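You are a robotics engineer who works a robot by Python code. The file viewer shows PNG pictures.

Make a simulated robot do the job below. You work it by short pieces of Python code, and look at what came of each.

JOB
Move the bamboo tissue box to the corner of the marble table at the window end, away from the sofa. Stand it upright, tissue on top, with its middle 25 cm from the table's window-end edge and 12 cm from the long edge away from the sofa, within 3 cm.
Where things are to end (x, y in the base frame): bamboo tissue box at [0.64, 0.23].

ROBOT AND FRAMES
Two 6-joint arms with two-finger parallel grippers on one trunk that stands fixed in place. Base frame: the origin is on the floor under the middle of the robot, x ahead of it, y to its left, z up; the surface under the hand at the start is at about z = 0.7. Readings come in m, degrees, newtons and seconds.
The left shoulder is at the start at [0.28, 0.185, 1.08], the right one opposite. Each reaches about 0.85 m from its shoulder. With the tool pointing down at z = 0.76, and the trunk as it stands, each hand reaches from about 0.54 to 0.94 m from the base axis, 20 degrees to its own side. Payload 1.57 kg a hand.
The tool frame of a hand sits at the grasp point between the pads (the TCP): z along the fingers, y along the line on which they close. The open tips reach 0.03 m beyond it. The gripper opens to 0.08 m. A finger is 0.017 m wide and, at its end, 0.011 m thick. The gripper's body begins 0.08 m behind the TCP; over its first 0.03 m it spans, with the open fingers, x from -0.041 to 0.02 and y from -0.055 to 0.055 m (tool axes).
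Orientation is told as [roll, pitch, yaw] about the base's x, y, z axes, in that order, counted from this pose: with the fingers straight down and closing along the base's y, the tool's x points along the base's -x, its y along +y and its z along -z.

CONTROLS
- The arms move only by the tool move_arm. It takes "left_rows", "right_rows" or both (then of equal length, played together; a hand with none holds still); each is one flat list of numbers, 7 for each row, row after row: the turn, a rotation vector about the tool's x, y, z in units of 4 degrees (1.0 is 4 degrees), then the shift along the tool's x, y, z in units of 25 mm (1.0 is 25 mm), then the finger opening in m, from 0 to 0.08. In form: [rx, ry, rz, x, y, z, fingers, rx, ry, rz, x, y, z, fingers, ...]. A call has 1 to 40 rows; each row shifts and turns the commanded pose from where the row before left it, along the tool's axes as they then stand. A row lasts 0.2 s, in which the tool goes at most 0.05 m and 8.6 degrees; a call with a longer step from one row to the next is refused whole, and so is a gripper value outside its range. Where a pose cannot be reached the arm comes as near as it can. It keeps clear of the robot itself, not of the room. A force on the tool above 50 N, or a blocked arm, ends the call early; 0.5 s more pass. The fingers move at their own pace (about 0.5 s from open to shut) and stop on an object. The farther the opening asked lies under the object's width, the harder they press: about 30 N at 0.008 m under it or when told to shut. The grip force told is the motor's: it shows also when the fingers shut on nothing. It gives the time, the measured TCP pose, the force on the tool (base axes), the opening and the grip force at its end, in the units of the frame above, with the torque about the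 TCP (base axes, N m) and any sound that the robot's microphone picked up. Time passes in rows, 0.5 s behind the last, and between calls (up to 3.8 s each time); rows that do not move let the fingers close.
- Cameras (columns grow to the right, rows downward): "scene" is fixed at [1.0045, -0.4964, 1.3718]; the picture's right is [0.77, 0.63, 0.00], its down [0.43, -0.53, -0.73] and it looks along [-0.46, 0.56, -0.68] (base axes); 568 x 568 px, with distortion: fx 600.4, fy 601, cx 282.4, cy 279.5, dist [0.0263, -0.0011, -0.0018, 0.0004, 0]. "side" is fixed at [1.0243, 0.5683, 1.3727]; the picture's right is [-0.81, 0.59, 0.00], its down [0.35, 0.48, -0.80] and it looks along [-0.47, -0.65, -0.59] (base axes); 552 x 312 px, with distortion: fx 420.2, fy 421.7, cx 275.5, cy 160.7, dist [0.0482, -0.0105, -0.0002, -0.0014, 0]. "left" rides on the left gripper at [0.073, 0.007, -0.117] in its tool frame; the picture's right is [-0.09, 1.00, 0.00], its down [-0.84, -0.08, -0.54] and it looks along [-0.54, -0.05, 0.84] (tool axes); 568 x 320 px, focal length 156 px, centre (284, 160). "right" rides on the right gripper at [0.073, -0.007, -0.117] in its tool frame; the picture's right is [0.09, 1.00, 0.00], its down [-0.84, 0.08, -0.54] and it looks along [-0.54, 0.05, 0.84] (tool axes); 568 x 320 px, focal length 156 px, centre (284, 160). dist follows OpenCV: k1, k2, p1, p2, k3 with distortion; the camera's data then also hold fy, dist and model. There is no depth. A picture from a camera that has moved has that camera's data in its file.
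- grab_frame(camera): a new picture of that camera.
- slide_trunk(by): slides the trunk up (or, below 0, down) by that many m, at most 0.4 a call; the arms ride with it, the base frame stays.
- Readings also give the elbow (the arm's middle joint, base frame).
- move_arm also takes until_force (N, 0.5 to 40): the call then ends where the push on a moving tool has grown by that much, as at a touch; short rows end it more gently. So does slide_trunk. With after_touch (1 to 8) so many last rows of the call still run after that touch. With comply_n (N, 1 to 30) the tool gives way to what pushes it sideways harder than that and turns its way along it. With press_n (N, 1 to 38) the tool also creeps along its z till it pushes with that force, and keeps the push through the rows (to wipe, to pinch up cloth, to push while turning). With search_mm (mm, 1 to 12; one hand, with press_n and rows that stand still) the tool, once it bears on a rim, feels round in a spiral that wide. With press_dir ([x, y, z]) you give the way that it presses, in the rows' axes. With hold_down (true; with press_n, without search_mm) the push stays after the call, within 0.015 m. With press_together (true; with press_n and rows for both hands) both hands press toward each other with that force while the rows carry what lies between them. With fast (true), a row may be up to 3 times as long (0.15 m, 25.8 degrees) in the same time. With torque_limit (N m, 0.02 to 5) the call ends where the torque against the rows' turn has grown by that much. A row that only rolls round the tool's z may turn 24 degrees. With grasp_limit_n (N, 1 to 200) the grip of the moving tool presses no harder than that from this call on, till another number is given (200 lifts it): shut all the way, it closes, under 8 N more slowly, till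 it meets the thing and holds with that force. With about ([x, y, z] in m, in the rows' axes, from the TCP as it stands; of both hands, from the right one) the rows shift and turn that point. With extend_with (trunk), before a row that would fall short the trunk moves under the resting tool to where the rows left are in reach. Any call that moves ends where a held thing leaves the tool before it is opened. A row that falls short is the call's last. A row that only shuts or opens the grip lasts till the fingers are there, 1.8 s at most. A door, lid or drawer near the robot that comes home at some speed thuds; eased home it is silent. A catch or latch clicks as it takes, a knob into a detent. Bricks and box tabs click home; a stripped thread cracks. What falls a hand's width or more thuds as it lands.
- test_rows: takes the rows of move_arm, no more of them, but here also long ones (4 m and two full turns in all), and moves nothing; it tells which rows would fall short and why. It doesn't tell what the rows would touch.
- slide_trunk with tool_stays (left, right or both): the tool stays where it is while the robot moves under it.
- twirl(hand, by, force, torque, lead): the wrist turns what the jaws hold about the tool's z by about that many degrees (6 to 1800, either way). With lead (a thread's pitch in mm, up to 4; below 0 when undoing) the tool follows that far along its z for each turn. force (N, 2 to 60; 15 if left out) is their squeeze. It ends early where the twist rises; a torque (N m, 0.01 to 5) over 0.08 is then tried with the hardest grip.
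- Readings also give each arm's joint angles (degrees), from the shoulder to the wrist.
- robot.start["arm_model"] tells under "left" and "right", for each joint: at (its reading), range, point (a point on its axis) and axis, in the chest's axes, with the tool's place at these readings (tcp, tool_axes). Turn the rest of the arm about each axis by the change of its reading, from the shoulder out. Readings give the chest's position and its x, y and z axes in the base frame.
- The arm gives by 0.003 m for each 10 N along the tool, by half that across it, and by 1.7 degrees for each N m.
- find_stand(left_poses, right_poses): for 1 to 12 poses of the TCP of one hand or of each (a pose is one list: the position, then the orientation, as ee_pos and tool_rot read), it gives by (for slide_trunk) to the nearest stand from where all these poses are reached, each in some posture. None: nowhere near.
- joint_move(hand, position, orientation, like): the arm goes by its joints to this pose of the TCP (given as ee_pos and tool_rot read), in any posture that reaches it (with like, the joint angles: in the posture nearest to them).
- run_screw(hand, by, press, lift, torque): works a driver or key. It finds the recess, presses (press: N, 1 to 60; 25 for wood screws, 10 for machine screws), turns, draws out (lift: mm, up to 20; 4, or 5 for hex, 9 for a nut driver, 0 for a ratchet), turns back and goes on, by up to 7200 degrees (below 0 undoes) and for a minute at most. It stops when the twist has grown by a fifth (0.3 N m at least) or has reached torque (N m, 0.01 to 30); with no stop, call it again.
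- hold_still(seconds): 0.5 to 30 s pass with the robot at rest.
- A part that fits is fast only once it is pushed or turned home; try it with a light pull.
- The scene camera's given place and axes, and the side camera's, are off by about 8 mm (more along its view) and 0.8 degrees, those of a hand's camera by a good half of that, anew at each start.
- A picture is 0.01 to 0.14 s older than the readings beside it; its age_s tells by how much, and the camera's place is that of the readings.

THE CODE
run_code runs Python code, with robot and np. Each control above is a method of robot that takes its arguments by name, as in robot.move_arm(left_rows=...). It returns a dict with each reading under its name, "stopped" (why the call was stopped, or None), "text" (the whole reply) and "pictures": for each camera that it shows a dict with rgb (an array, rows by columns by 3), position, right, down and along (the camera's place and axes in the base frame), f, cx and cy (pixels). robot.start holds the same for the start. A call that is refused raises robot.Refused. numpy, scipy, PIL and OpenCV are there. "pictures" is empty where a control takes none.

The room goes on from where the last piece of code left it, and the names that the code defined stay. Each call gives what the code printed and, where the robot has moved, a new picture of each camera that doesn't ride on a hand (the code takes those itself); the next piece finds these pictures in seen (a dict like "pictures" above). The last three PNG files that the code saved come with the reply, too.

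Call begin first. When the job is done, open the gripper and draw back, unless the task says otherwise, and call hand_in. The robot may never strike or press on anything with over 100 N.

Request:
begin()

```text
The code runs in /workdir/runs/start0.
t: 0.0
left_ee_pos: [0.5351, 0.2846, 0.9954]
left_tool_rot: [0.0, 0.0, 0.0]
left_wrist_force: [0.0, -0.2, -0.1]
left_torque: [-0.02, 0.0, 0.0]
left_grip_width: 0.08
left_grip_force: 0.1
left_joint angles: [21.5, 1.9, 0.0, 134.3, 0.0, 43.8, -21.5]
left_elbow: [0.3242, 0.1995, 1.4066]
right_ee_pos: [0.5752, -0.1992, 1.0014]
right_tool_rot: [0.0, 0.0, -0.1]
right_wrist_force: [0.4, -0.3, 0.0]
right_torque: [0.03, -0.02, -0.01]
right_grip_width: 0.08
right_grip_force: 0.1
right_joint angles: [2.7, 4.7, 0.0, 129.5, 0.0, 45.7, -2.7]
right_elbow: [0.3422, -0.1868, 1.4071]
trunk travel left (down, up): [-0.675, 0.315]
chest position: [0.2788, -0.0001, 1.0802]
chest axes: [[1.0, -0.0002, -0.0001], [0.0002, 1.0, 0.0], [0.0001, 0.0, 1.0]]
at 0 s; pictures: scene, side
```

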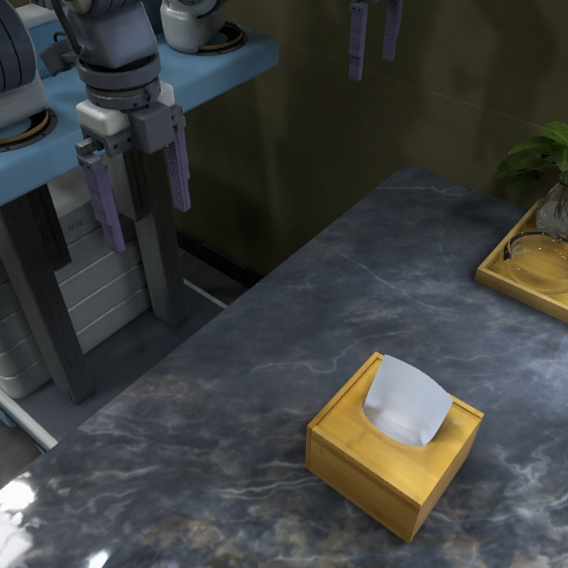

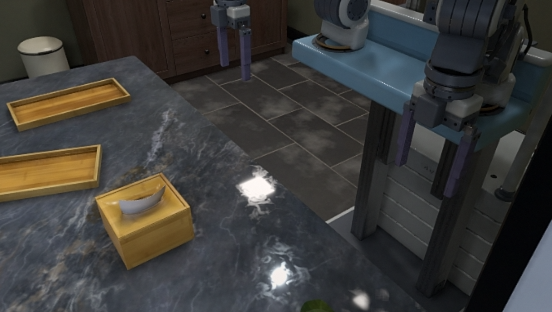

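```python
from PIL import Image
import cv2
print(robot.start.keys())
print(robot.start['arm_model'])
P={}
for c in ['scene','side','left','right']:
    r=robot.grab_frame(camera=c)
    p=r['pictures'][c]; P[c]=p
    print(c,{k:v for k,v in p.items() if k!='rgb'})
def save(p,name,s=2):
    im=Image.fromarray(np.asarray(p['rgb']).astype(np.uint8)); im=im.resize((im.width*s,im.height*s),Image.LANCZOS); im.save(name)
save(P['left'],'left.png');save(P['right'],'right.png');save(P['scene'],'scene.png')
```

```text
dict_keys(['stopped', 'text', 't', 'left_ee_pos', 'left_tool_rot', 'left_wrist_force', 'left_torque', 'left_grip_width', 'left_grip_force', 'left_joint angles', 'left_elbow', 'right_ee_pos', 'right_tool_rot', 'right_wrist_force', 'right_torque', 'right_grip_width', 'right_grip_force', 'right_joint angles', 'right_elbow', 'trunk travel left (down, up)', 'chest position', 'chest axes', 'pictures', 'arm_model'])
{'left': {'at': [21.52, 1.95, 0.0, 134.29, -0.02, 43.78, -21.52], 'range': [[-112.0, 112.0], [-18.0, 155.0], [0.0, 0.0], [2.0, 147.0], [-164.0, 164.0], [-115.0, 115.0], [-172.0, 172.0]], 'point': [[-0.0001, 0.185, -0.0999], [-0.0001, 0.185, 0.0001], [0.003, 0.1862, 0.0986], [0.0433, 0.2021, 0.3273], [0.1271, 0.2352, 0.2845], [0.2546, 0.2854, 0.1415], [0.2546, 0.2855, 0.0715]], 'axis': [[-0.0001, 0.0, 1.0], [-0.3669, 0.9303, 0.0], [0.0, 0.0, 0.0], [-0.3669, 0.9303, 0.0], [-0.6435, -0.2538, 0.7221], [-0.3666, 0.9304, 0.0003], [0.0002, -0.0002, 1.0]], 'slides': [False, False, False, False, False, False, False], 'tcp': [0.2546, 0.2855, -0.0835], 'tool_axes': [[-1.0, 0.0002, 0.0002], [0.0002, 1.0, 0.0002], [-0.0002, 0.0002, -1.0]]}, 'right': {'at': [2.74, 4.73, 0.0, 129.53, 0.0, 45.74, -2.73], 'range': [[-112.0, 112.0], [-18.0, 155.0], [0.0, 0.0], [2.0, 147.0], [-164.0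, 164.0], [-115.0, 115.0], [-172.0, 172.0]], 'point': [[-0.0001, -0.185, -0.0999], [-0.0001, -0.185, 0.0001], [0.008, -0.1854, 0.0984], [0.0623, -0.188, 0.3247], [0.1537, -0.1924, 0.285], [0.2955, -0.1991, 0.1468], [0.2955, -0.1991, 0.0768]], 'axis': [[0.0001, 0.0, -1.0], [0.0477, 0.9989, 0.0], [0.0, 0.0, 0.0], [0.0477, 0.9989, 0.0], [0.7155, -0.0342, -0.6978], [0.0477, 0.9989, 0.0], [0.0001, 0.0, -1.0]], 'slides': [False, False, False, False, False, False, False], 'tcp': [0.2955, -0.1991, -0.0782], 'tool_axes': [[-1.0, 0.0001, -0.0001], [0.0001, 1.0, 0.0], [0.0001, 0.0, -1.0]]}}
scene {'position': array([ 1.0045, -0.4964,  1.3718]), 'right': array([0.7741, 0.6331, 0.    ]), 'down': array([ 0.4334, -0.5299, -0.729 ]), 'along': array([-0.4615,  0.5643, -0.6845]), 'f': 600.4, 'cx': 282.4, 'cy': 279.5, 'fy': 601.0, 'dist': array([ 0.0263, -0.0011, -0.0018,  0.0004,  0.    ]), 'model': 'radial', 'age_s': 0.026}
side {'position': array([1.0243, 0.5683, 1.3727]), 'right': array([-0.8101,  0.5863,  0.    ]), 'down': array([ 0.3481,  0.481 , -0.8046]), 'along': array([-0.4717, -0.6518, -0.5938]), 'f': 420.2, 'cx': 275.5, 'cy': 160.7, 'fy': 421.7, 'dist': array([ 0.0482, -0.0105, -0.0002, -0.0014,  0.    ]), 'model': 'radial', 'age_s': 0.027}
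left {'position': array([0.4604, 0.2933, 1.1132]), 'right': array([9.210e-02, 9.957e-01, 4.000e-04]), 'down': array([ 0.8371, -0.0777,  0.5416]), 'along': array([ 0.5393, -0.0495, -0.8407]), 'f': 156.5, 'cx': 284.0, 'cy': 160.0, 'age_s': 0.029}
right {'position': array([ 0.5026, -0.2055,  1.1184]), 'right': array([-9.240e-02,  9.957e-01,  3.000e-04]), 'down': array([0.8367, 0.0775, 0.5422]), 'along': array([ 0.5398,  0.0504, -0.8403]), 'f': 156.5, 'cx': 284.0, 'cy': 160.0, 'age_s': 0.025}
at 0 s; pictures: left.png, right.png, scene.png
```

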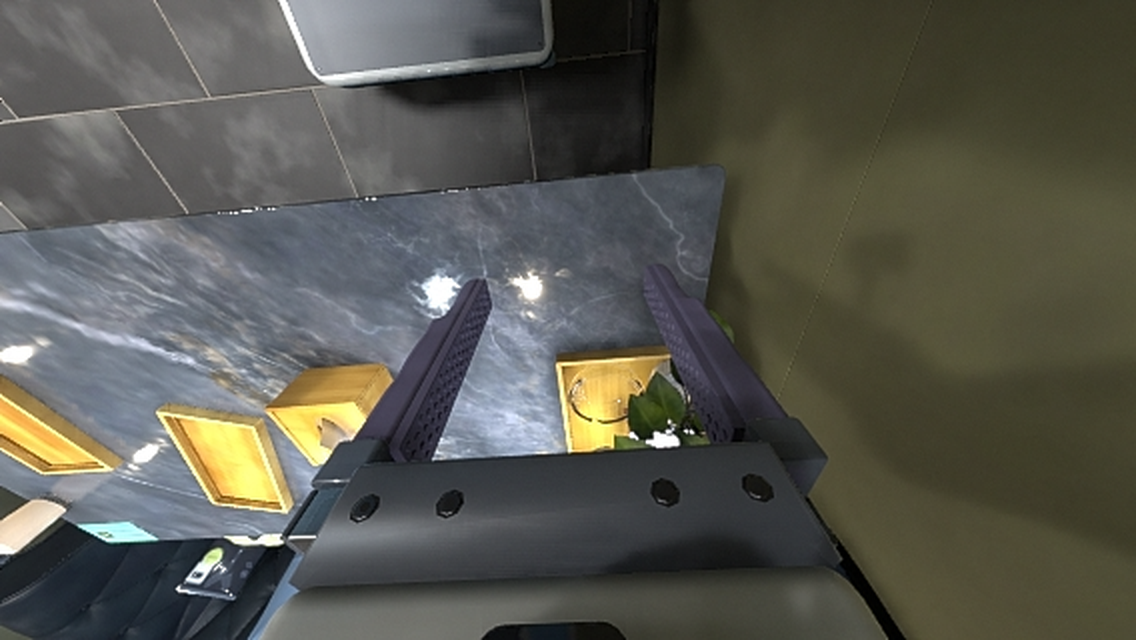

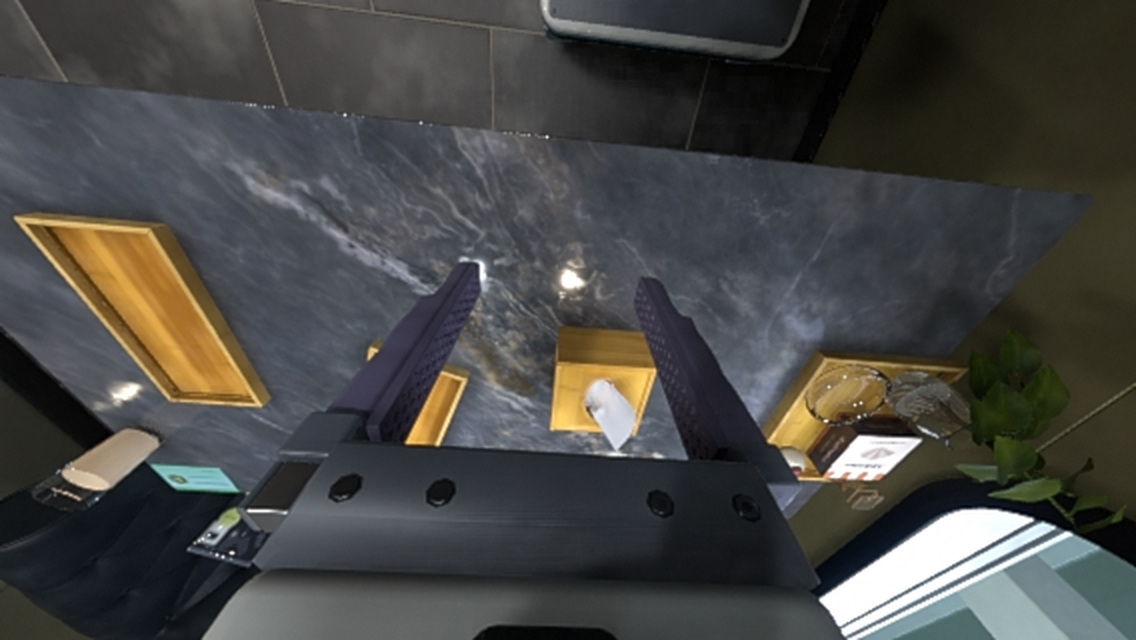

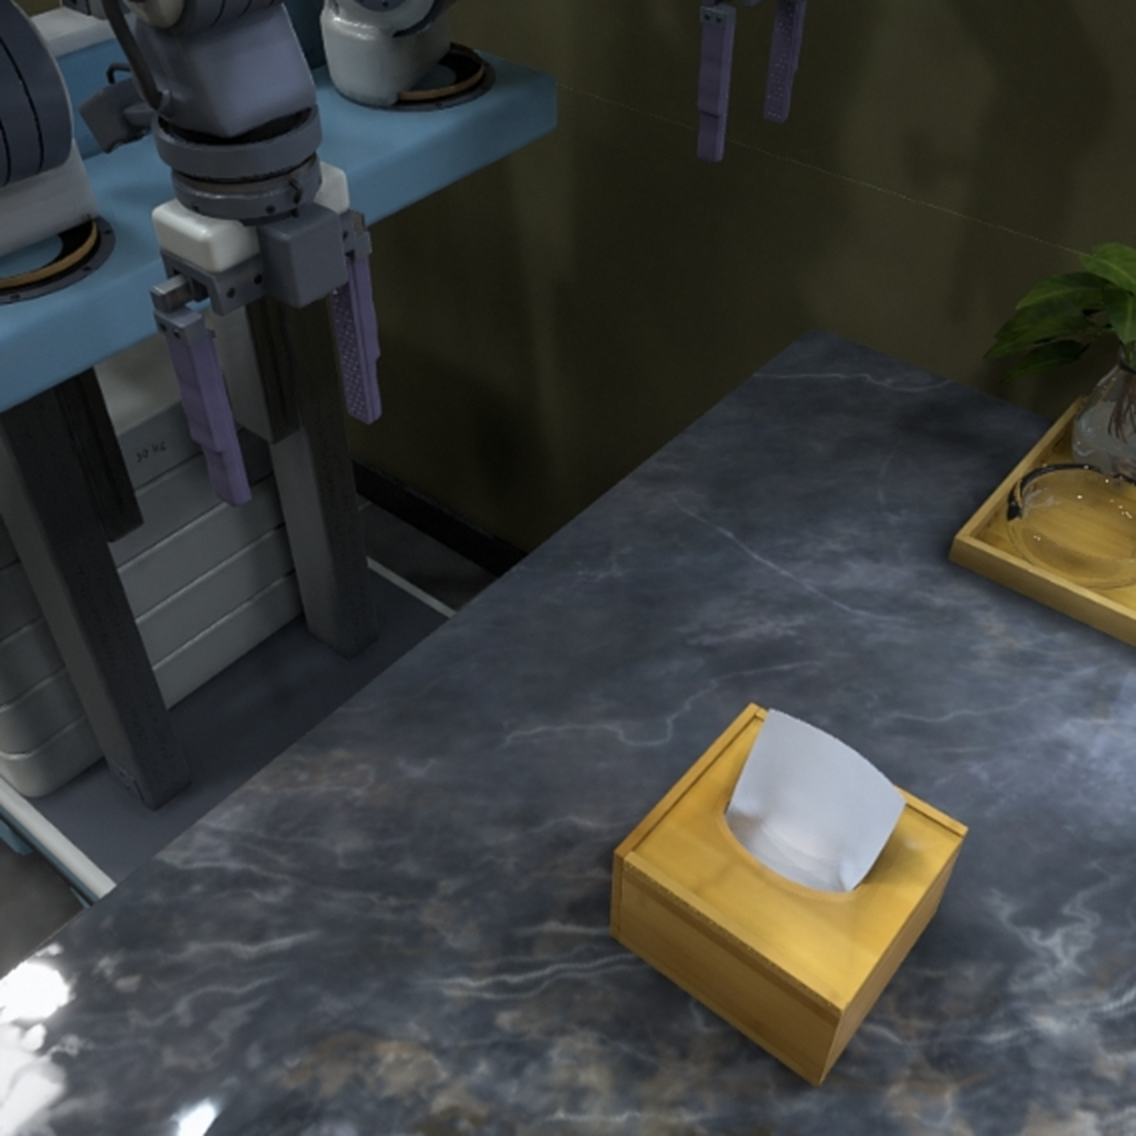

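```python
def crop(p,name,box,s=6):
    im=Image.fromarray(np.asarray(p['rgb']).astype(np.uint8)).crop(box); im=im.resize((im.width*s,im.height*s),Image.BICUBIC); im.save(name)
def ray(p,u,v):
    K=np.array([[p['f'],0,p['cx']],[0,p.get('fy',p['f']),p['cy']],[0,0,1]])
    d=p.get('dist',np.zeros(5))
    n=cv2.undistortPoints(np.array([[[u,v]]],float),K,np.array(d,float))[0,0]
    r=n[0]*p['right']+n[1]*p['down']+p['along']
    return np.array(p['position']),r/np.linalg.norm(r)
def onz(p,u,v,z):
    o,r=ray(p,u,v); return o+r*(z-o[2])/r[2]
def tri(obs):
    A=np.zeros((3,3));b=np.zeros(3);R=[]
    for p,u,v in obs:
        o,r=ray(p,u,v);M=np.eye(3)-np.outer(r,r);A+=M;b+=M@o;R.append((o,M))
    x=np.linalg.solve(A,b)
    return x,[round(float(np.linalg.norm(M@(x-o))),4) for o,M in R]
def proj(p,X):
    d=np.array(X)-p['position']; c=np.array([d@p['right'],d@p['down'],d@p['along']])
    K=np.array([[p['f'],0,p['cx']],[0,p.get('fy',p['f']),p['cy']],[0,0,1]])
    uv,_=cv2.projectPoints(c.reshape(1,1,3),np.zeros(3),np.zeros(3),K,np.array(p.get('dist',np.zeros(5)),float))
    return uv[0,0]
crop(P['side'],'a.png',(80,160,210,280),8)
crop(P['scene'],'b.png',(295,340,495,550),5)
crop(P['right'],'c.png',(260,150,350,235),10)
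```

```text
at 0 s; pictures: a.png, b.png, c.png
```

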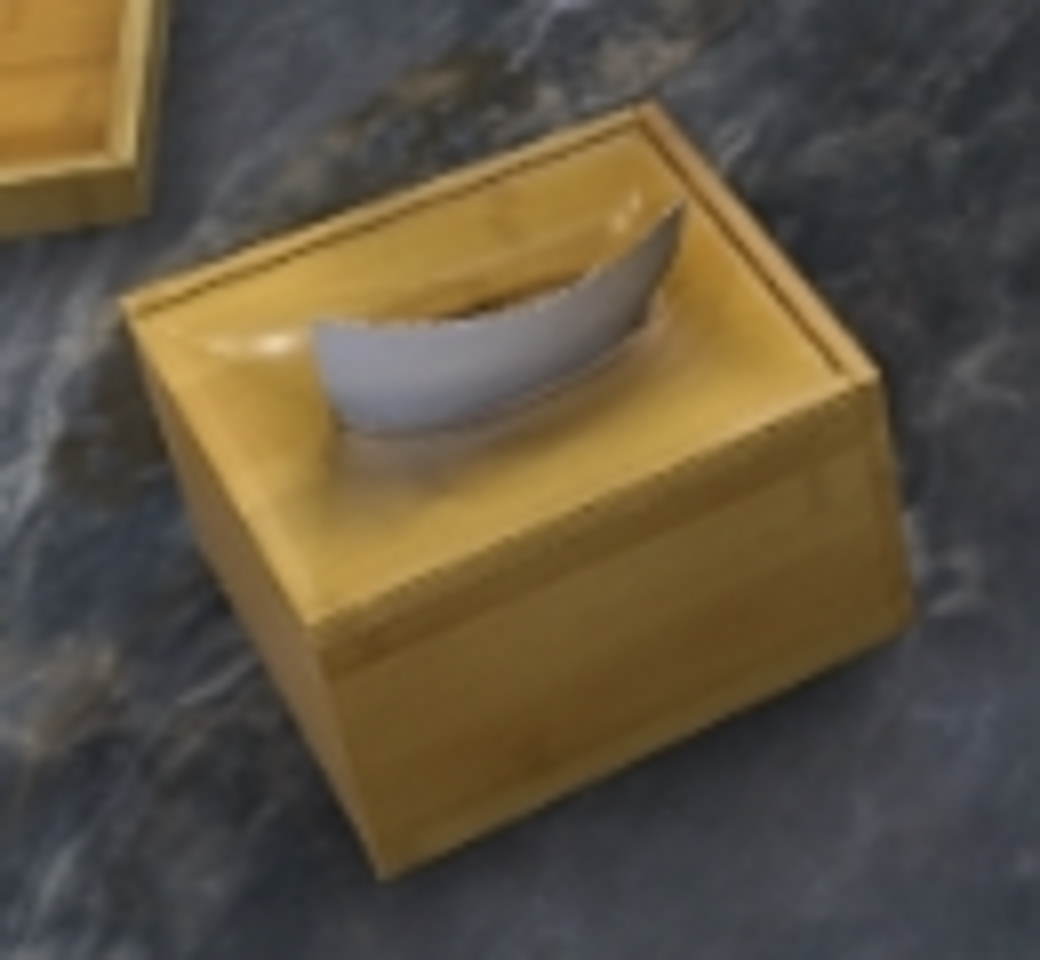

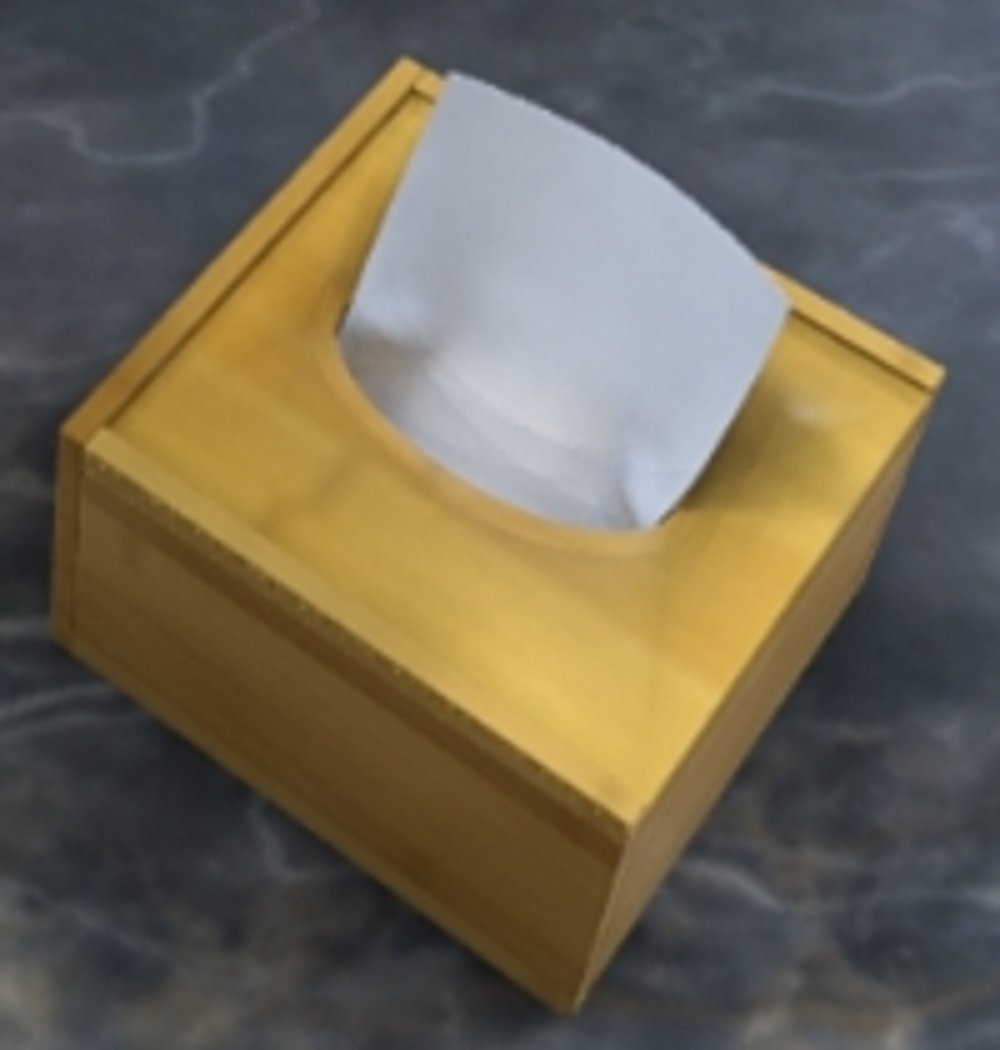

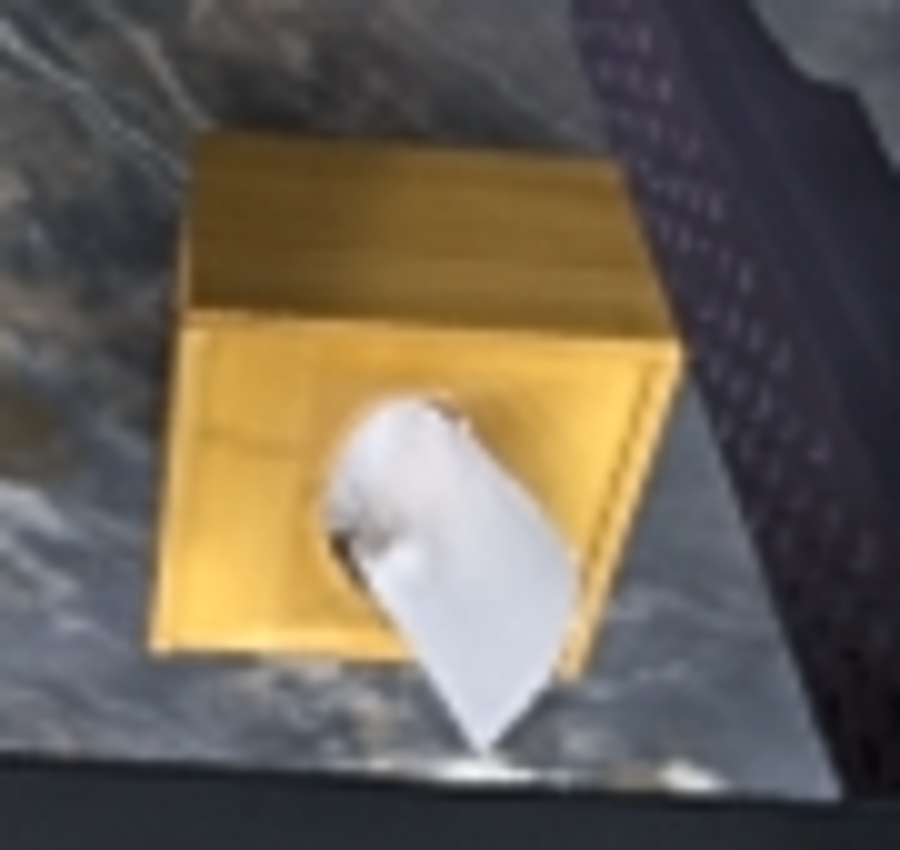

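```python
sc=lambda u,v:(P['scene'],295+u/5-0.5,340+v/5-0.5)
sd=lambda u,v:(P['side'],80+u/8-0.5,160+v/8-0.5)
rt=lambda u,v:(P['right'],260+u/10-0.5,150+v/10-0.5)
C={'A(-x,-y)':[sc(60,430),sd(650,100),rt(182,318)],
'B(-x,+y)':[sc(405,56),sd(880,373),rt(685,345)],
'C(+x,+y)':[sc(946,372),sd(310,630),rt(580,680)],
'D(+x,-y)':[sc(632,828),sd(118,302),rt(148,655)]}
for k,o in C.items():
    print(k,tri(o),tri(o[:2]))
print('Abot',tri([sc(52,635),rt(195,132)]))
print('Cbot',tri([sc(868,575),sd(385,882)]))
for z in [0.69,0.70,0.71]:
    print(z,[onz(*o,z).round(3) for o in [sc(52,635),sc(576,1015),sd(385,882),sd(915,615),rt(195,132)]])
print('tissue',tri([sc(448,70),sd(685,200)]),tri([sc(790,300),sd(312,320),rt(485,752)]))
z=0.7
print('corner',onz(P['scene'],407,165,z),onz(P['left'],362,83,z),onz(P['right'],546,98,z))
print('edge',onz(P['scene'],0,488,z),onz(P['scene'],228,306,z),onz(P['left'],0,116,z),onz(P['right'],0,37,z))
print('end',onz(P['scene'],520,207,z),onz(P['left'],353,150,z))
print('tray',onz(P['scene'],476,279,z),onz(P['left'],278,177,z),onz(P['scene'],567,322,z))
print('tray2',onz(P['side'],99,187,z),onz(P['side'],101,150,z))
```

```text
A(-x,-y) (array([ 0.7888103 , -0.19153369,  0.7889372 ]), [0.0069, 0.0053, 0.0057]) (array([ 0.79069666, -0.18715637,  0.7921053 ]), [0.0047, 0.0047])
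B(-x,+y) (array([ 0.78835931, -0.0504722 ,  0.78787195]), [0.0069, 0.0044, 0.0059]) (array([ 0.79060559, -0.04696962,  0.79257541]), [0.0039, 0.0039])
C(+x,+y) (array([ 0.93476455, -0.04954985,  0.78747217]), [0.0062, 0.0042, 0.005]) (array([ 0.9355709 , -0.04605803,  0.79101875]), [0.0039, 0.0039])
D(+x,-y) (array([ 0.93428128, -0.19185162,  0.78819936]), [0.0072, 0.0053, 0.0063]) (array([ 0.93550924, -0.18687757,  0.79169288]), [0.0046, 0.0046])
Abot (array([ 0.78427238, -0.19091218,  0.70282114]), [0.0052, 0.0052])
Cbot (array([ 0.93617469, -0.045216  ,  0.7034072 ]), [0.0041, 0.0041])
0.69 [array([ 0.782, -0.18 ,  0.69 ]), array([ 0.93 , -0.179,  0.69 ]), array([ 0.939, -0.057,  0.69 ]), array([ 0.79, -0.06,  0.69]), array([ 0.79 , -0.195,  0.69 ])]
0.7 [array([ 0.785, -0.184,  0.7  ]), array([ 0.931, -0.184,  0.7  ]), array([ 0.94 , -0.048,  0.7  ]), array([ 0.794, -0.051,  0.7  ]), array([ 0.783, -0.195,  0.7  ])]
0.71 [array([ 0.788, -0.189,  0.71 ]), array([ 0.932, -0.188,  0.71 ]), array([ 0.941, -0.039,  0.71 ]), array([ 0.797, -0.042,  0.71 ]), array([ 0.776, -0.196,  0.71 ])]
tissue (array([ 0.81921582, -0.08165181,  0.84044739]), [0.0046, 0.0046]) (array([ 0.90745762, -0.09311777,  0.83727509]), [0.0066, 0.0048, 0.0056])
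corner [0.53260729 0.48262433 0.7       ] [0.52510217 0.47433157 0.7       ] [0.52388065 0.46364695 0.7       ]
edge [ 0.52108101 -0.43490021  0.7       ] [ 0.52405744 -0.04310378  0.7       ] [ 0.51729082 -0.46954355  0.7       ] [ 0.519072   -0.80566757  0.7       ]
end [0.76977718 0.49003569 0.7       ] [0.7089523  0.47954916 0.7       ]
tray [0.79536818 0.2580211  0.7       ] [0.79159062 0.24250684 0.7       ] [0.9440836  0.25667123 0.7       ]
tray2 [ 0.90591806 -0.33683934  0.7       ] [ 0.85163079 -0.49310822  0.7       ]
at 0 s; pictures: none, as the robot has not moved
```

```python
from scipy.spatial.transform import Rotation as Rot
R0=np.diag([-1.,1,-1])
def Rof(rpy): return Rot.from_euler('xyz',rpy,degrees=True).as_matrix()@R0
def rpyof(R): return Rot.from_matrix(R@R0.T).as_euler('xyz',degrees=True)
def rows_to(p0,Ra,p1,Rb,g,n):
    rv=Rot.from_matrix(Ra.T@Rb).as_rotvec()/n; dp=(np.array(p1)-np.array(p0))/n
    R=Ra.copy(); out=[]
    for i in range(n):
        out+=list(np.degrees(rv)/4)+list(R.T@dp/0.025)+[g]
        R=R@Rot.from_rotvec(rv).as_matrix()
    return [float(x) for x in out]
TILT=10
RL=Rot.from_euler('x',-TILT,degrees=True).as_matrix()@Rof([0,0,-90])
RR=Rot.from_euler('x',TILT,degrees=True).as_matrix()@Rof([0,0,90])
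print(RL.round(2),RR.round(2),rpyof(RL),rpyof(RR),sep='\n')
L=[[0.862,-0.01,0.78],[0.862,-0.01,0.92],[0.862,-0.036,0.83],[0.64,0.314,0.83],[0.64,0.314,0.78],[0.64,0.34,0.92]]
Rr=[[0.862,-0.23,0.78],[0.862,-0.23,0.92],[0.862,-0.204,0.83],[0.64,0.146,0.83],[0.64,0.146,0.78],[0.64,0.12,0.92]]
r=robot.find_stand(left_poses=[p+list(map(float,rpyof(RL))) for p in L],right_poses=[p+list(map(float,rpyof(RR))) for p in Rr]);print(r['text'])
print('wall',onz(P['left'],322,50,0),onz(P['left'],323,15,0),onz(P['right'],405,60,0))
print('leaf',tri([(P['scene'],492,178),(P['right'],505,166)]))
crop(P['scene'],'a.png',(460,100,568,330),4)
crop(P['left'],'b.png',(260,130,400,240),7)
crop(P['right'],'c.png',(370,140,568,280),5)
```

```text
[[-0.    1.    0.  ]
 [ 0.98  0.   -0.17]
 [-0.17 -0.   -0.98]]
[[-0.   -1.    0.  ]
 [-0.98  0.    0.17]
 [-0.17  0.   -0.98]]
[  0. -10. -90.]
[  0. -10.  90.]
by: None
wall [0.43605007 0.5183325  0.        ] [0.28348871 0.51771435 0.        ] [0.44013208 0.52096839 0.        ]
leaf (array([0.70821934, 0.47809039, 0.73948193]), [0.0042, 0.0042])
at 0 s; pictures: scene, side, a.png, b.png, c.png
```

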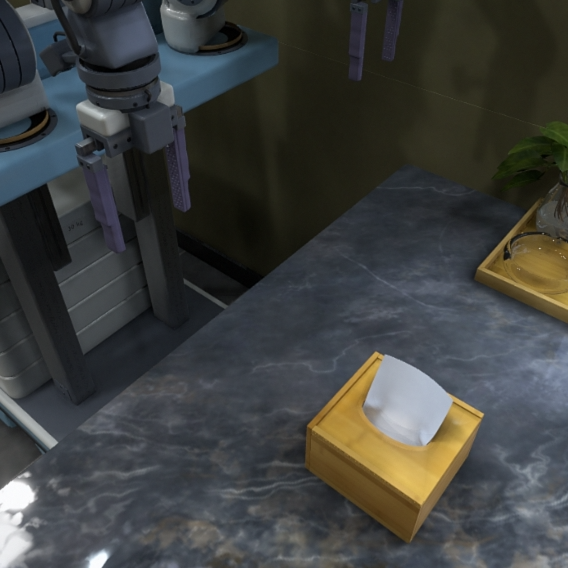

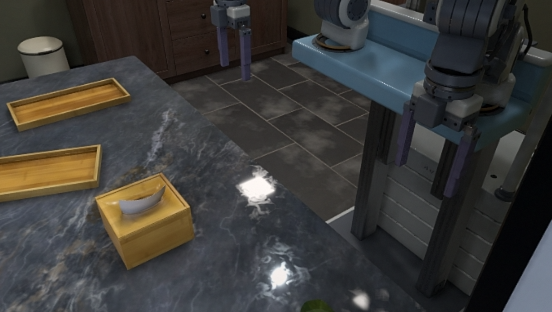

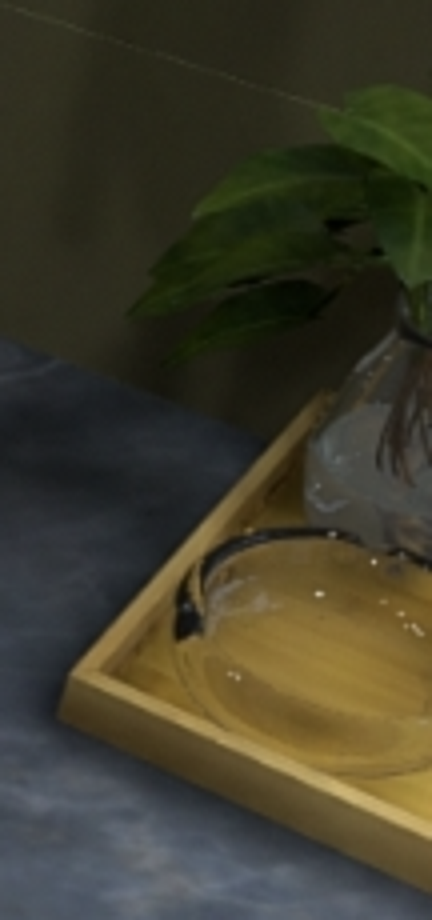

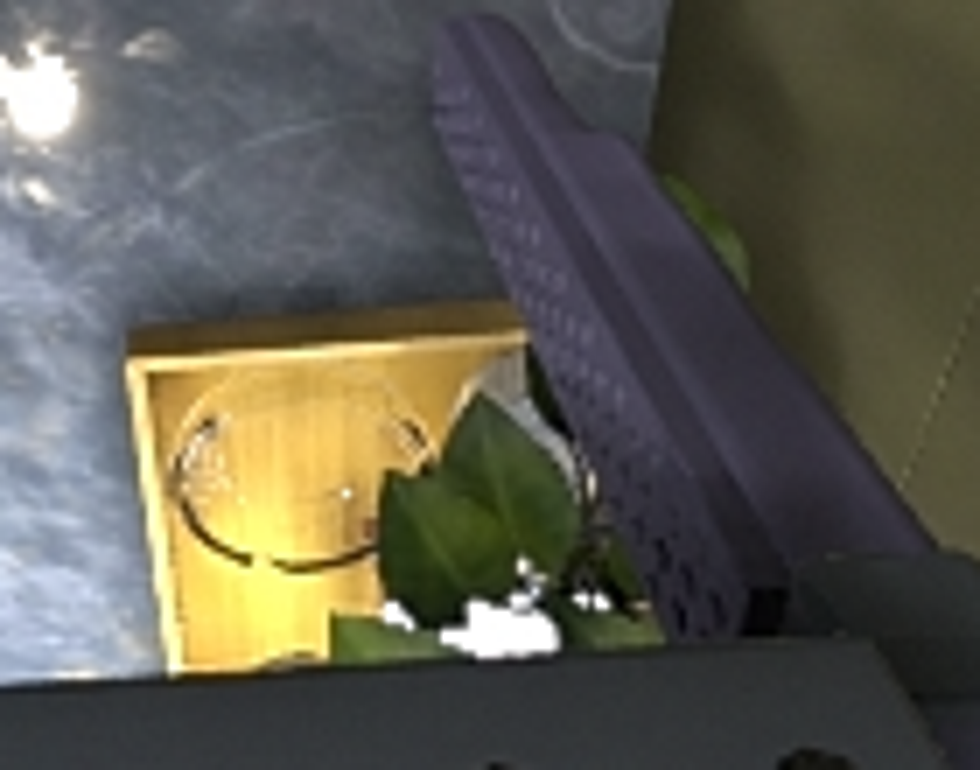

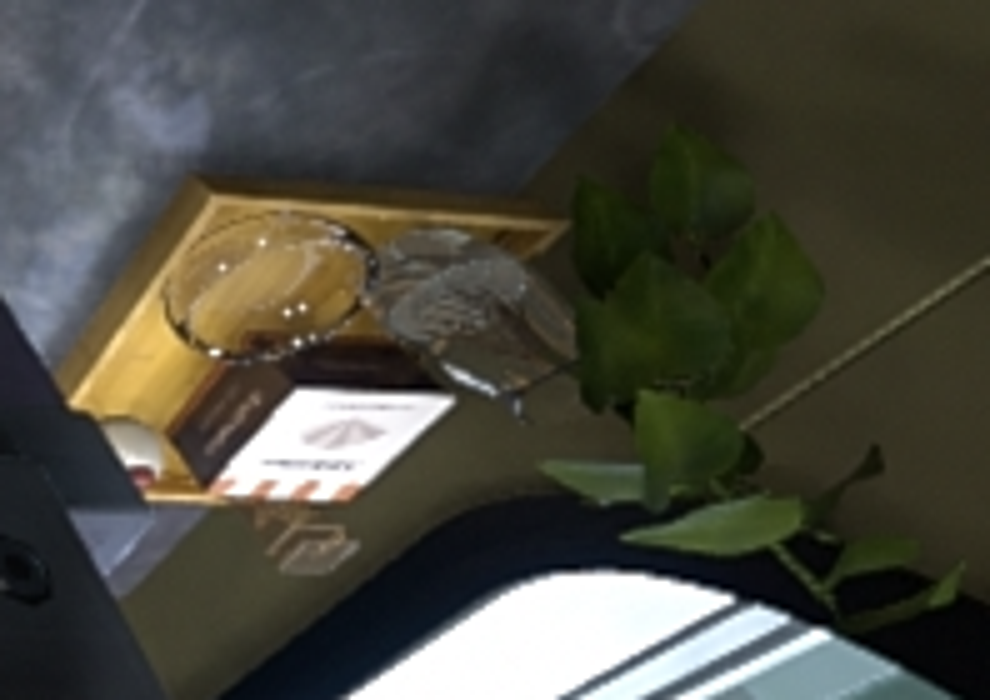

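```python
for a,b in zip(L,Rr):
    print(a,robot.find_stand(left_poses=[a+list(map(float,rpyof(RL)))])['text'],b,robot.find_stand(right_poses=[b+list(map(float,rpyof(RR)))])['text'],
      robot.find_stand(left_poses=[a+list(map(float,rpyof(RL)))],right_poses=[b+list(map(float,rpyof(RR)))])['text'])
s=robot.start
for a in L:
    print(a,robot.test_rows(left_rows=rows_to(s['left_ee_pos'],Rof(s['left_tool_rot']),a,RL,0.08,1))['text'])
for a in Rr:
    print(a,robot.test_rows(right_rows=rows_to(s['right_ee_pos'],Rof(s['right_tool_rot']),a,RR,0.08,1))['text'])
```

```text
[0.862, -0.01, 0.78] by: None [0.862, -0.23, 0.78] by: -0.1 by: None
[0.862, -0.01, 0.92] by: None [0.862, -0.23, 0.92] by: 0.0 by: None
[0.862, -0.036, 0.83] by: None [0.862, -0.204, 0.83] by: 0.0 by: None
[0.64, 0.314, 0.83] by: 0.0 [0.64, 0.146, 0.83] by: 0.0 by: 0.0
[0.64, 0.314, 0.78] by: 0.0 [0.64, 0.146, 0.78] by: 0.0 by: 0.0
[0.64, 0.34, 0.92] by: 0.0 [0.64, 0.12, 0.92] by: 0.0 by: 0.0
[0.862, -0.01, 0.78] every row is in reach
[0.862, -0.01, 0.92] every row is in reach
[0.862, -0.036, 0.83] every row is in reach
[0.64, 0.314, 0.83] every row is in reach
[0.64, 0.314, 0.78] every row is in reach
[0.64, 0.34, 0.92] every row is in reach
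[0.862, -0.23, 0.78] every row is in reach
[0.862, -0.23, 0.92] every row is in reach
[0.862, -0.204, 0.83] every row is in reach
[0.64, 0.146, 0.83] every row is in reach
[0.64, 0.146, 0.78] every row is in reach
[0.64, 0.12, 0.92] every row is in reach
at 0 s; pictures: scene, side
```

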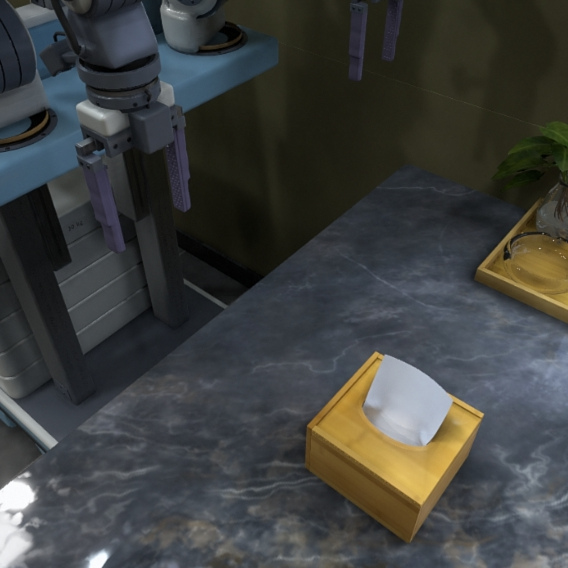

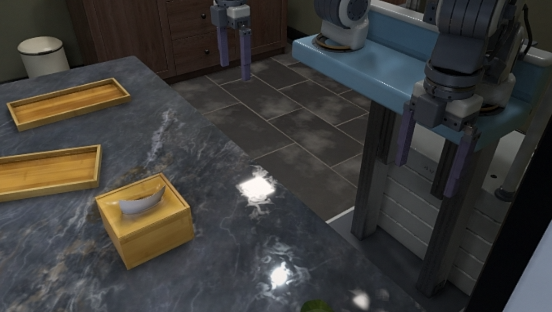

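```python
PITCH=20
Ry=Rot.from_euler('y',-PITCH,degrees=True).as_matrix()
RL=Ry@Rot.from_euler('x',-TILT,degrees=True).as_matrix()@Rof([0,0,-90])
RR=Ry@Rot.from_euler('x',TILT,degrees=True).as_matrix()@Rof([0,0,90])
print(RL.round(2),RR.round(2),rpyof(RL),rpyof(RR),sep='\n')
CT=np.array([-0.0085,0,0.027])  # contact point in the tool frame
def tcps(cx,cy,z,half):
    return np.array([cx,cy+half,z])-RL@CT, np.array([cx,cy-half,z])-RR@CT
W=[(0.862,-0.12,0.88,0.1),(0.862,-0.12,0.755,0.1),(0.862,-0.12,0.755,0.07),(0.862,-0.12,0.80,0.07),(0.66,0.0,0.80,0.07),(0.64,0.23,0.80,0.07),(0.64,0.23,0.755,0.07),(0.64,0.23,0.755,0.09),(0.64,0.23,0.88,0.09)]
LP=[list(map(float,tcps(*w)[0]))+list(map(float,rpyof(RL))) for w in W]
RP=[list(map(float,tcps(*w)[1]))+list(map(float,rpyof(RR))) for w in W]
print(robot.find_stand(left_poses=LP,right_poses=RP)['text'])
lr=[];rr=[];pl,Rl,pr,Rr_=s['left_ee_pos'],Rof(s['left_tool_rot']),s['right_ee_pos'],Rof(s['right_tool_rot'])
for w in W:
    a,b=tcps(*w); lr+=rows_to(pl,Rl,a,RL,0.08,1); rr+=rows_to(pr,Rr_,b,RR,0.08,1); pl,Rl,pr,Rr_=a,RL,b,RR
print(robot.test_rows(left_rows=lr,right_rows=rr)['text'])
```

```text
[[ 0.06  0.94  0.34]
 [ 0.98  0.   -0.17]
 [-0.16  0.34 -0.93]]
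[[ 0.06 -0.94  0.34]
 [-0.98  0.    0.17]
 [-0.16 -0.34 -0.93]]
[ 20.28355945  -9.3912858  -93.4511784 ]
[-20.28355945  -9.3912858   93.4511784 ]
by: 0.0
left hand would fall short: row 5, 6, 7, 8, 9 (row 5: joint 6 at its end (1 is at the shoulder); short by 0.084 m and 1.0 degrees; another posture of the arm reaches the last pose; with extend_with the robot looks for a place from which the rows are in reach)
right hand would fall short: row 5, 6, 7, 8, 9 (row 5: joint 6 at its end (1 is at the shoulder); short by 0.102 m and 0.0 degrees; another posture of the arm reaches the last pose; with extend_with the robot looks for a place from which the rows are in reach)
at 0 s; pictures: scene, side
```

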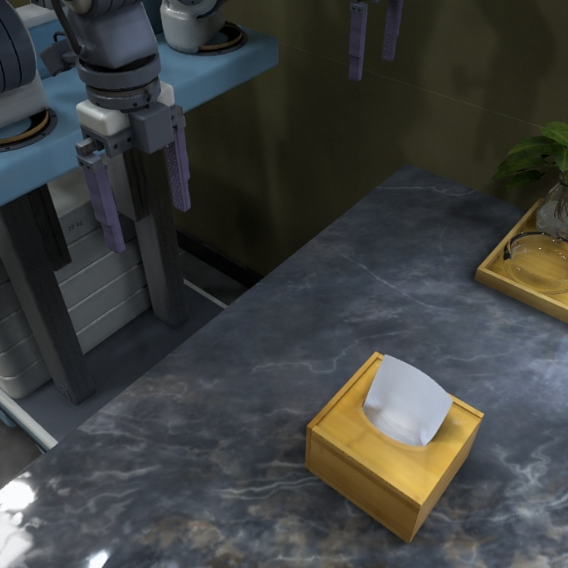

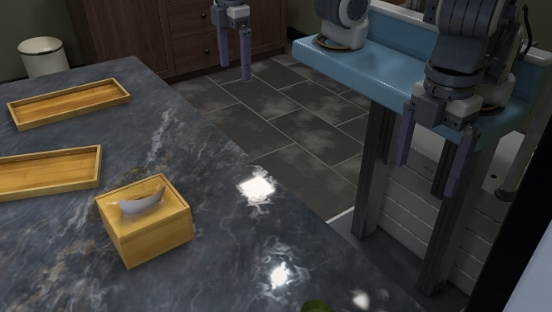

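```python
from scipy.optimize import least_squares
AM=robot.start['arm_model']
def fk(h,q):
    m=AM[h]; p=np.array(m['tcp']); R=np.array(m['tool_axes']).T
    for i in range(6,-1,-1):
        ax=np.array(m['axis'][i])
        if np.linalg.norm(ax)<.5: continue
        Q=Rot.from_rotvec(ax/np.linalg.norm(ax)*np.radians(q[i]-m['at'][i])).as_matrix(); o=np.array(m['point'][i])
        p=o+Q@(p-o); R=Q@R
    return p,R
def ik(h,p,R,q0,dz):
    ch=np.array([0.2788,0,1.0802+dz])
    def f(x):
        q=np.insert(x,2,0); a,B=fk(h,q)
        return np.r_[(a+ch-p)*5,Rot.from_matrix(B@R.T).as_rotvec()]
    r=least_squares(f,np.delete(q0,2)); return np.insert(r.x,2,0),np.linalg.norm(r.fun)
def setup(pitch,tilt):
    Ry=Rot.from_euler('y',-pitch,degrees=True).as_matrix()
    return Ry@Rot.from_euler('x',-tilt,degrees=True).as_matrix()@Rof([0,0,-90]),Ry@Rot.from_euler('x',tilt,degrees=True).as_matrix()@Rof([0,0,90])
np.set_printoptions(suppress=True,precision=4,linewidth=150)
for pitch,dz in [(12,-0.12),(12,-0.18),(15,-0.18)]:
    RL,RR=setup(pitch,10); print(pitch,dz)
    ql=np.array([-20,60,0,50,0,60,-70.]);qr=np.array([0,60,0,50,0,60,-90.])
    for w in W:
        a,b=tcps(*w); ql,e1=ik('left',a,RL,ql,dz); qr,e2=ik('right',b,RR,qr,dz)
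        print(w,ql.round(0),round(e1,3),qr.round(0),round(e2,3))
```

```text
12 -0.12
(0.862, -0.12, 0.88, 0.1) [-16.  46.   0.  58.   7.  61. -78.] 0.0 [   9.   43.    0.   64.   13.   63. -105.] 0.0
(0.862, -0.12, 0.755, 0.1) [-16.  55.   0.  68.   9.  44. -81.] 0.0 [   9.   52.    0.   73.   17.   46. -111.] 0.0
(0.862, -0.12, 0.755, 0.07) [-19.  56.   0.  64.   8.  45. -77.] 0.0 [   6.   51.    0.   75.   16.   44. -108.] 0.0
(0.862, -0.12, 0.8, 0.07) [-19.  53.   0.  62.   7.  51. -76.] 0.0 [   6.   47.    0.   73.   15.   50. -106.] 0.0
(0.66, 0.0, 0.8, 0.07) [-11.  19.   0. 126.  20.  23. -98.] 0.0 [-11.  19.   0. 126.  20.  23. -98.] 0.0
(0.64, 0.23, 0.8, 0.07) [  28.   21.    0.  123.   27.   34. -142.] 0.0 [-43.  31.   0. 105.  -2.  29. -46.] 0.0
(0.64, 0.23, 0.755, 0.07) [  28.   27.    0.  124.   34.   27. -150.] 0.0 [-43.  36.   0. 107.  -2.  22. -46.] 0.0
(0.64, 0.23, 0.755, 0.09) [  31.   28.    0.  122.   32.   28. -151.] 0.0 [-41.  34.   0. 110.  -1.  20. -49.] 0.0
(0.64, 0.23, 0.88, 0.09) [  31.   13.    0.  115.   20.   49. -135.] 0.0 [-41.  21.   0. 103.  -0.  41. -49.] 0.0
12 -0.18
(0.862, -0.12, 0.88, 0.1) [-16.  46.   0.  48.   7.  72. -76.] 0.0 [   9.   42.    0.   55.   12.   73. -103.] 0.0
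(0.862, -0.12, 0.755, 0.1) [-16.  50.   0.  65.   8.  51. -79.] 0.0 [   9.   47.    0.   71.   15.   53. -108.] 0.0
(0.862, -0.12, 0.755, 0.07) [-19.  52.   0.  61.   7.  53. -76.] 0.0 [   6.   46.    0.   72.   14.   52. -105.] 0.0
(0.862, -0.12, 0.8, 0.07) [-19.  49.   0.  56.   7.  60. -75.] 0.0 [   6.   43.    0.   68.   13.   58. -103.] 0.0
(0.66, 0.0, 0.8, 0.07) [-11.  11.   0. 122.  14.  34. -91.] 0.0 [-11.  11.   0. 122.  14.  34. -91.] 0.0
(0.64, 0.23, 0.8, 0.07) [  28.   14.    0.  118.   21.   44. -134.] 0.0 [-43.  25.   0. 101.  -1.  38. -47.] 0.0
(0.64, 0.23, 0.755, 0.07) [  28.   19.    0.  122.   25.   36. -139.] 0.0 [-43.  29.   0. 104.  -2.  31. -46.] 0.0
(0.64, 0.23, 0.755, 0.09) [  31.   20.    0.  120.   25.   38. -141.] 0.0 [-41.  27.   0. 108.  -1.  30. -49.] 0.0
(0.64, 0.23, 0.88, 0.09) [  31.    9.    0.  108.   17.   60. -130.] 0.0 [-41.  17.   0.  96.  -0.  51. -50.] 0.0
15 -0.18
(0.862, -0.12, 0.88, 0.1) [-16.  42.   0.  55.   6.  66. -77.] 0.0 [  10.   39.    0.   61.   13.   67. -105.] 0.0
(0.862, -0.12, 0.755, 0.1) [-16.  48.   0.  70.   8.  46. -79.] 0.0 [  10.   45.    0.   75.   17.   48. -111.] 0.0
(0.862, -0.12, 0.755, 0.07) [-19.  49.   0.  66.   6.  47. -75.] 0.0 [   6.   44.    0.   77.   16.   47. -107.] 0.0
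(0.862, -0.12, 0.8, 0.07) [-19.  47.   0.  62.   6.  54. -75.] 0.0 [   6.   41.    0.   73.   15.   53. -105.] 0.0
(0.66, 0.0, 0.8, 0.07) [-11.  10.   0. 125.  14.  29. -92.] 0.0 [-11.  10.   0. 125.  14.  29. -92.] 0.0
(0.64, 0.23, 0.8, 0.07) [  29.   12.    0.  121.   25.   41. -139.] 0.0 [-45.  24.   0. 104.  -5.  35. -43.] 0.0
(0.64, 0.23, 0.755, 0.07) [  29.   18.    0.  124.   30.   33. -145.] 0.0 [-45.  28.   0. 107.  -7.  28. -41.] 0.0
(0.64, 0.23, 0.755, 0.09) [  32.   19.    0.  122.   30.   35. -147.] 0.0 [-43.  26.   0. 110.  -6.  26. -44.] 0.0
(0.64, 0.23, 0.88, 0.09) [  32.    7.    0.  110.   20.   57. -134.] 0.0 [-43.  16.   0.  99.  -3.  48. -47.] 0.0
at 0 s; pictures: none, as the robot has not moved
```

```python
RL,RR=setup(12,10)
def show(r):
    print({k:(np.round(v,4).tolist() if not isinstance(v,(str,type(None))) else v) for k,v in r.items() if k in ('stopped','t','left_ee_pos','left_tool_rot','left_wrist_force','left_torque','right_ee_pos','right_tool_rot','right_wrist_force','right_torque','chest position','left_joint angles','right_joint angles')})
cur=robot.hold_still(seconds=0.5)
def go(a,b,n,Ra=None,Rb=None,g=0.08,test=True,**kw):
    global cur
    lr=rows_to(cur['left_ee_pos'],Rof(cur['left_tool_rot']),a,RL if Ra is None else Ra,g,n)
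    rr=rows_to(cur['right_ee_pos'],Rof(cur['right_tool_rot']),b,RR if Rb is None else Rb,g,n)
    if test:
        t=robot.test_rows(left_rows=lr,right_rows=rr)['text']; print(t)
        if 'short' in t: return
    cur=robot.move_arm(left_rows=lr,right_rows=rr,**kw); print(cur['text']); return cur
a,b=tcps(0.862,-0.12,1.07,0.10)
go(a,b,24)
```

```text
every row is in reach
t: 5.9
left_ee_pos: [0.8568, -0.007, 1.0967]
left_tool_rot: [12.1, -9.5, -92.1]
left_wrist_force: [-0.4, 0.6, 0.0]
left_torque: [0.01, -0.04, 0.0]
left_grip_width: 0.08
left_grip_force: 0.0
left_joint angles: [-16.1, 45.8, 0.0, 45.4, 6.3, 74.8, -75.9]
left_elbow: [0.5294, 0.1103, 1.2858]
right_ee_pos: [0.8571, -0.2325, 1.0956]
right_tool_rot: [-12.1, -9.7, 92.1]
right_wrist_force: [-0.2, -0.2, -0.7]
right_torque: [0.0, -0.01, -0.02]
right_grip_width: 0.08
right_grip_force: 0.1
right_joint angles: [9.2, 41.6, 0.0, 53.5, 12.1, 75.1, -102.4]
right_elbow: [0.5198, -0.2236, 1.3035]
left joints allow a turn about the tool's z of: [90.0, -240.0]
right joints allow a turn about the tool's z of: [270.0, -70.0]
trunk travel left (down, up): [-0.675, 0.315]
chest position: [0.2788, -0.0002, 1.0802]
chest axes: [[1.0, 0.0, -0.0001], [0.0, 1.0, 0.0001], [0.0001, -0.0001, 1.0]]
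at 6 s; pictures: scene, side
```

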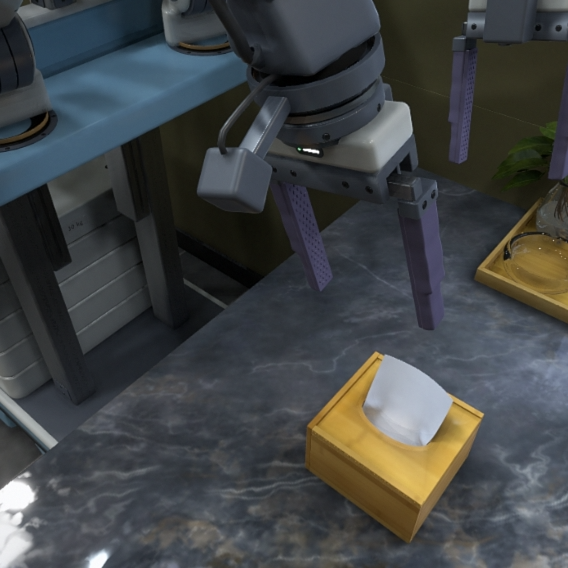

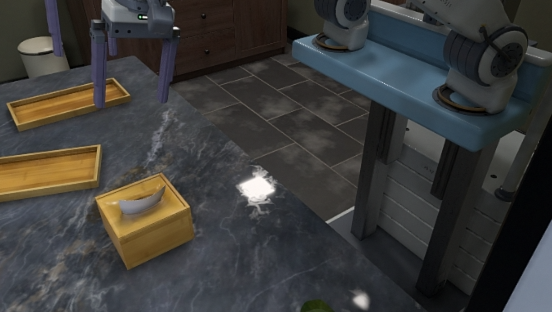

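```python
cur=robot.slide_trunk(by=-0.18); show(cur)
H={}
for c in ['left','right']:
    H[c]=robot.grab_frame(camera=c)['pictures'][c]
def mark(p,pts,name,s=2,box=None):
    im=np.asarray(p['rgb']).astype(np.uint8); 
    x0,y0=0,0
    if box: x0,y0=box[:2]; im=im[box[1]:box[3],box[0]:box[2]]
    im=cv2.resize(im,None,fx=s,fy=s,interpolation=cv2.INTER_CUBIC)
    for X in pts:
        u,v=proj(p,X); cv2.circle(im,(int(round((u-x0+.5)*s)),int(round((v-y0+.5)*s))),3,(255,0,0),-1)
    Image.fromarray(im).save(name)
def corners(cx,cy,z0=0.701): return [[cx+i*0.073,cy+j*0.0705,z] for i in(-1,1) for j in (-1,1) for z in (z0,z0+0.087)]
mark(H['left'],corners(0.862,-0.12),'a.png',4,(150,80,420,260));mark(H['right'],corners(0.862,-0.12),'b.png',4,(150,80,420,260))
```

```text
{'stopped': None, 't': 9.0, 'left_ee_pos': [0.8563, -0.0074, 0.9158], 'left_tool_rot': [12.1, -9.6, -92.1], 'left_wrist_force': [0.2, -0.3, 0.8], 'left_torque': [0.03, 0.0, -0.01], 'left_joint angles': [-16.2, 45.8, 0.0, 45.5, 6.3, 74.6, -75.8], 'right_ee_pos': [0.8573, -0.2325, 0.9143], 'right_tool_rot': [-12.2, -9.7, 92.1], 'right_wrist_force': [0.8, -0.7, 0.1], 'right_torque': [-0.02, 0.0, -0.02], 'right_joint angles': [9.2, 41.6, 0.0, 53.5, 12.1, 74.9, -102.4], 'chest position': [0.2809, -0.0005, 0.9007]}
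at 9 s; pictures: scene, side, a.png, b.png
```

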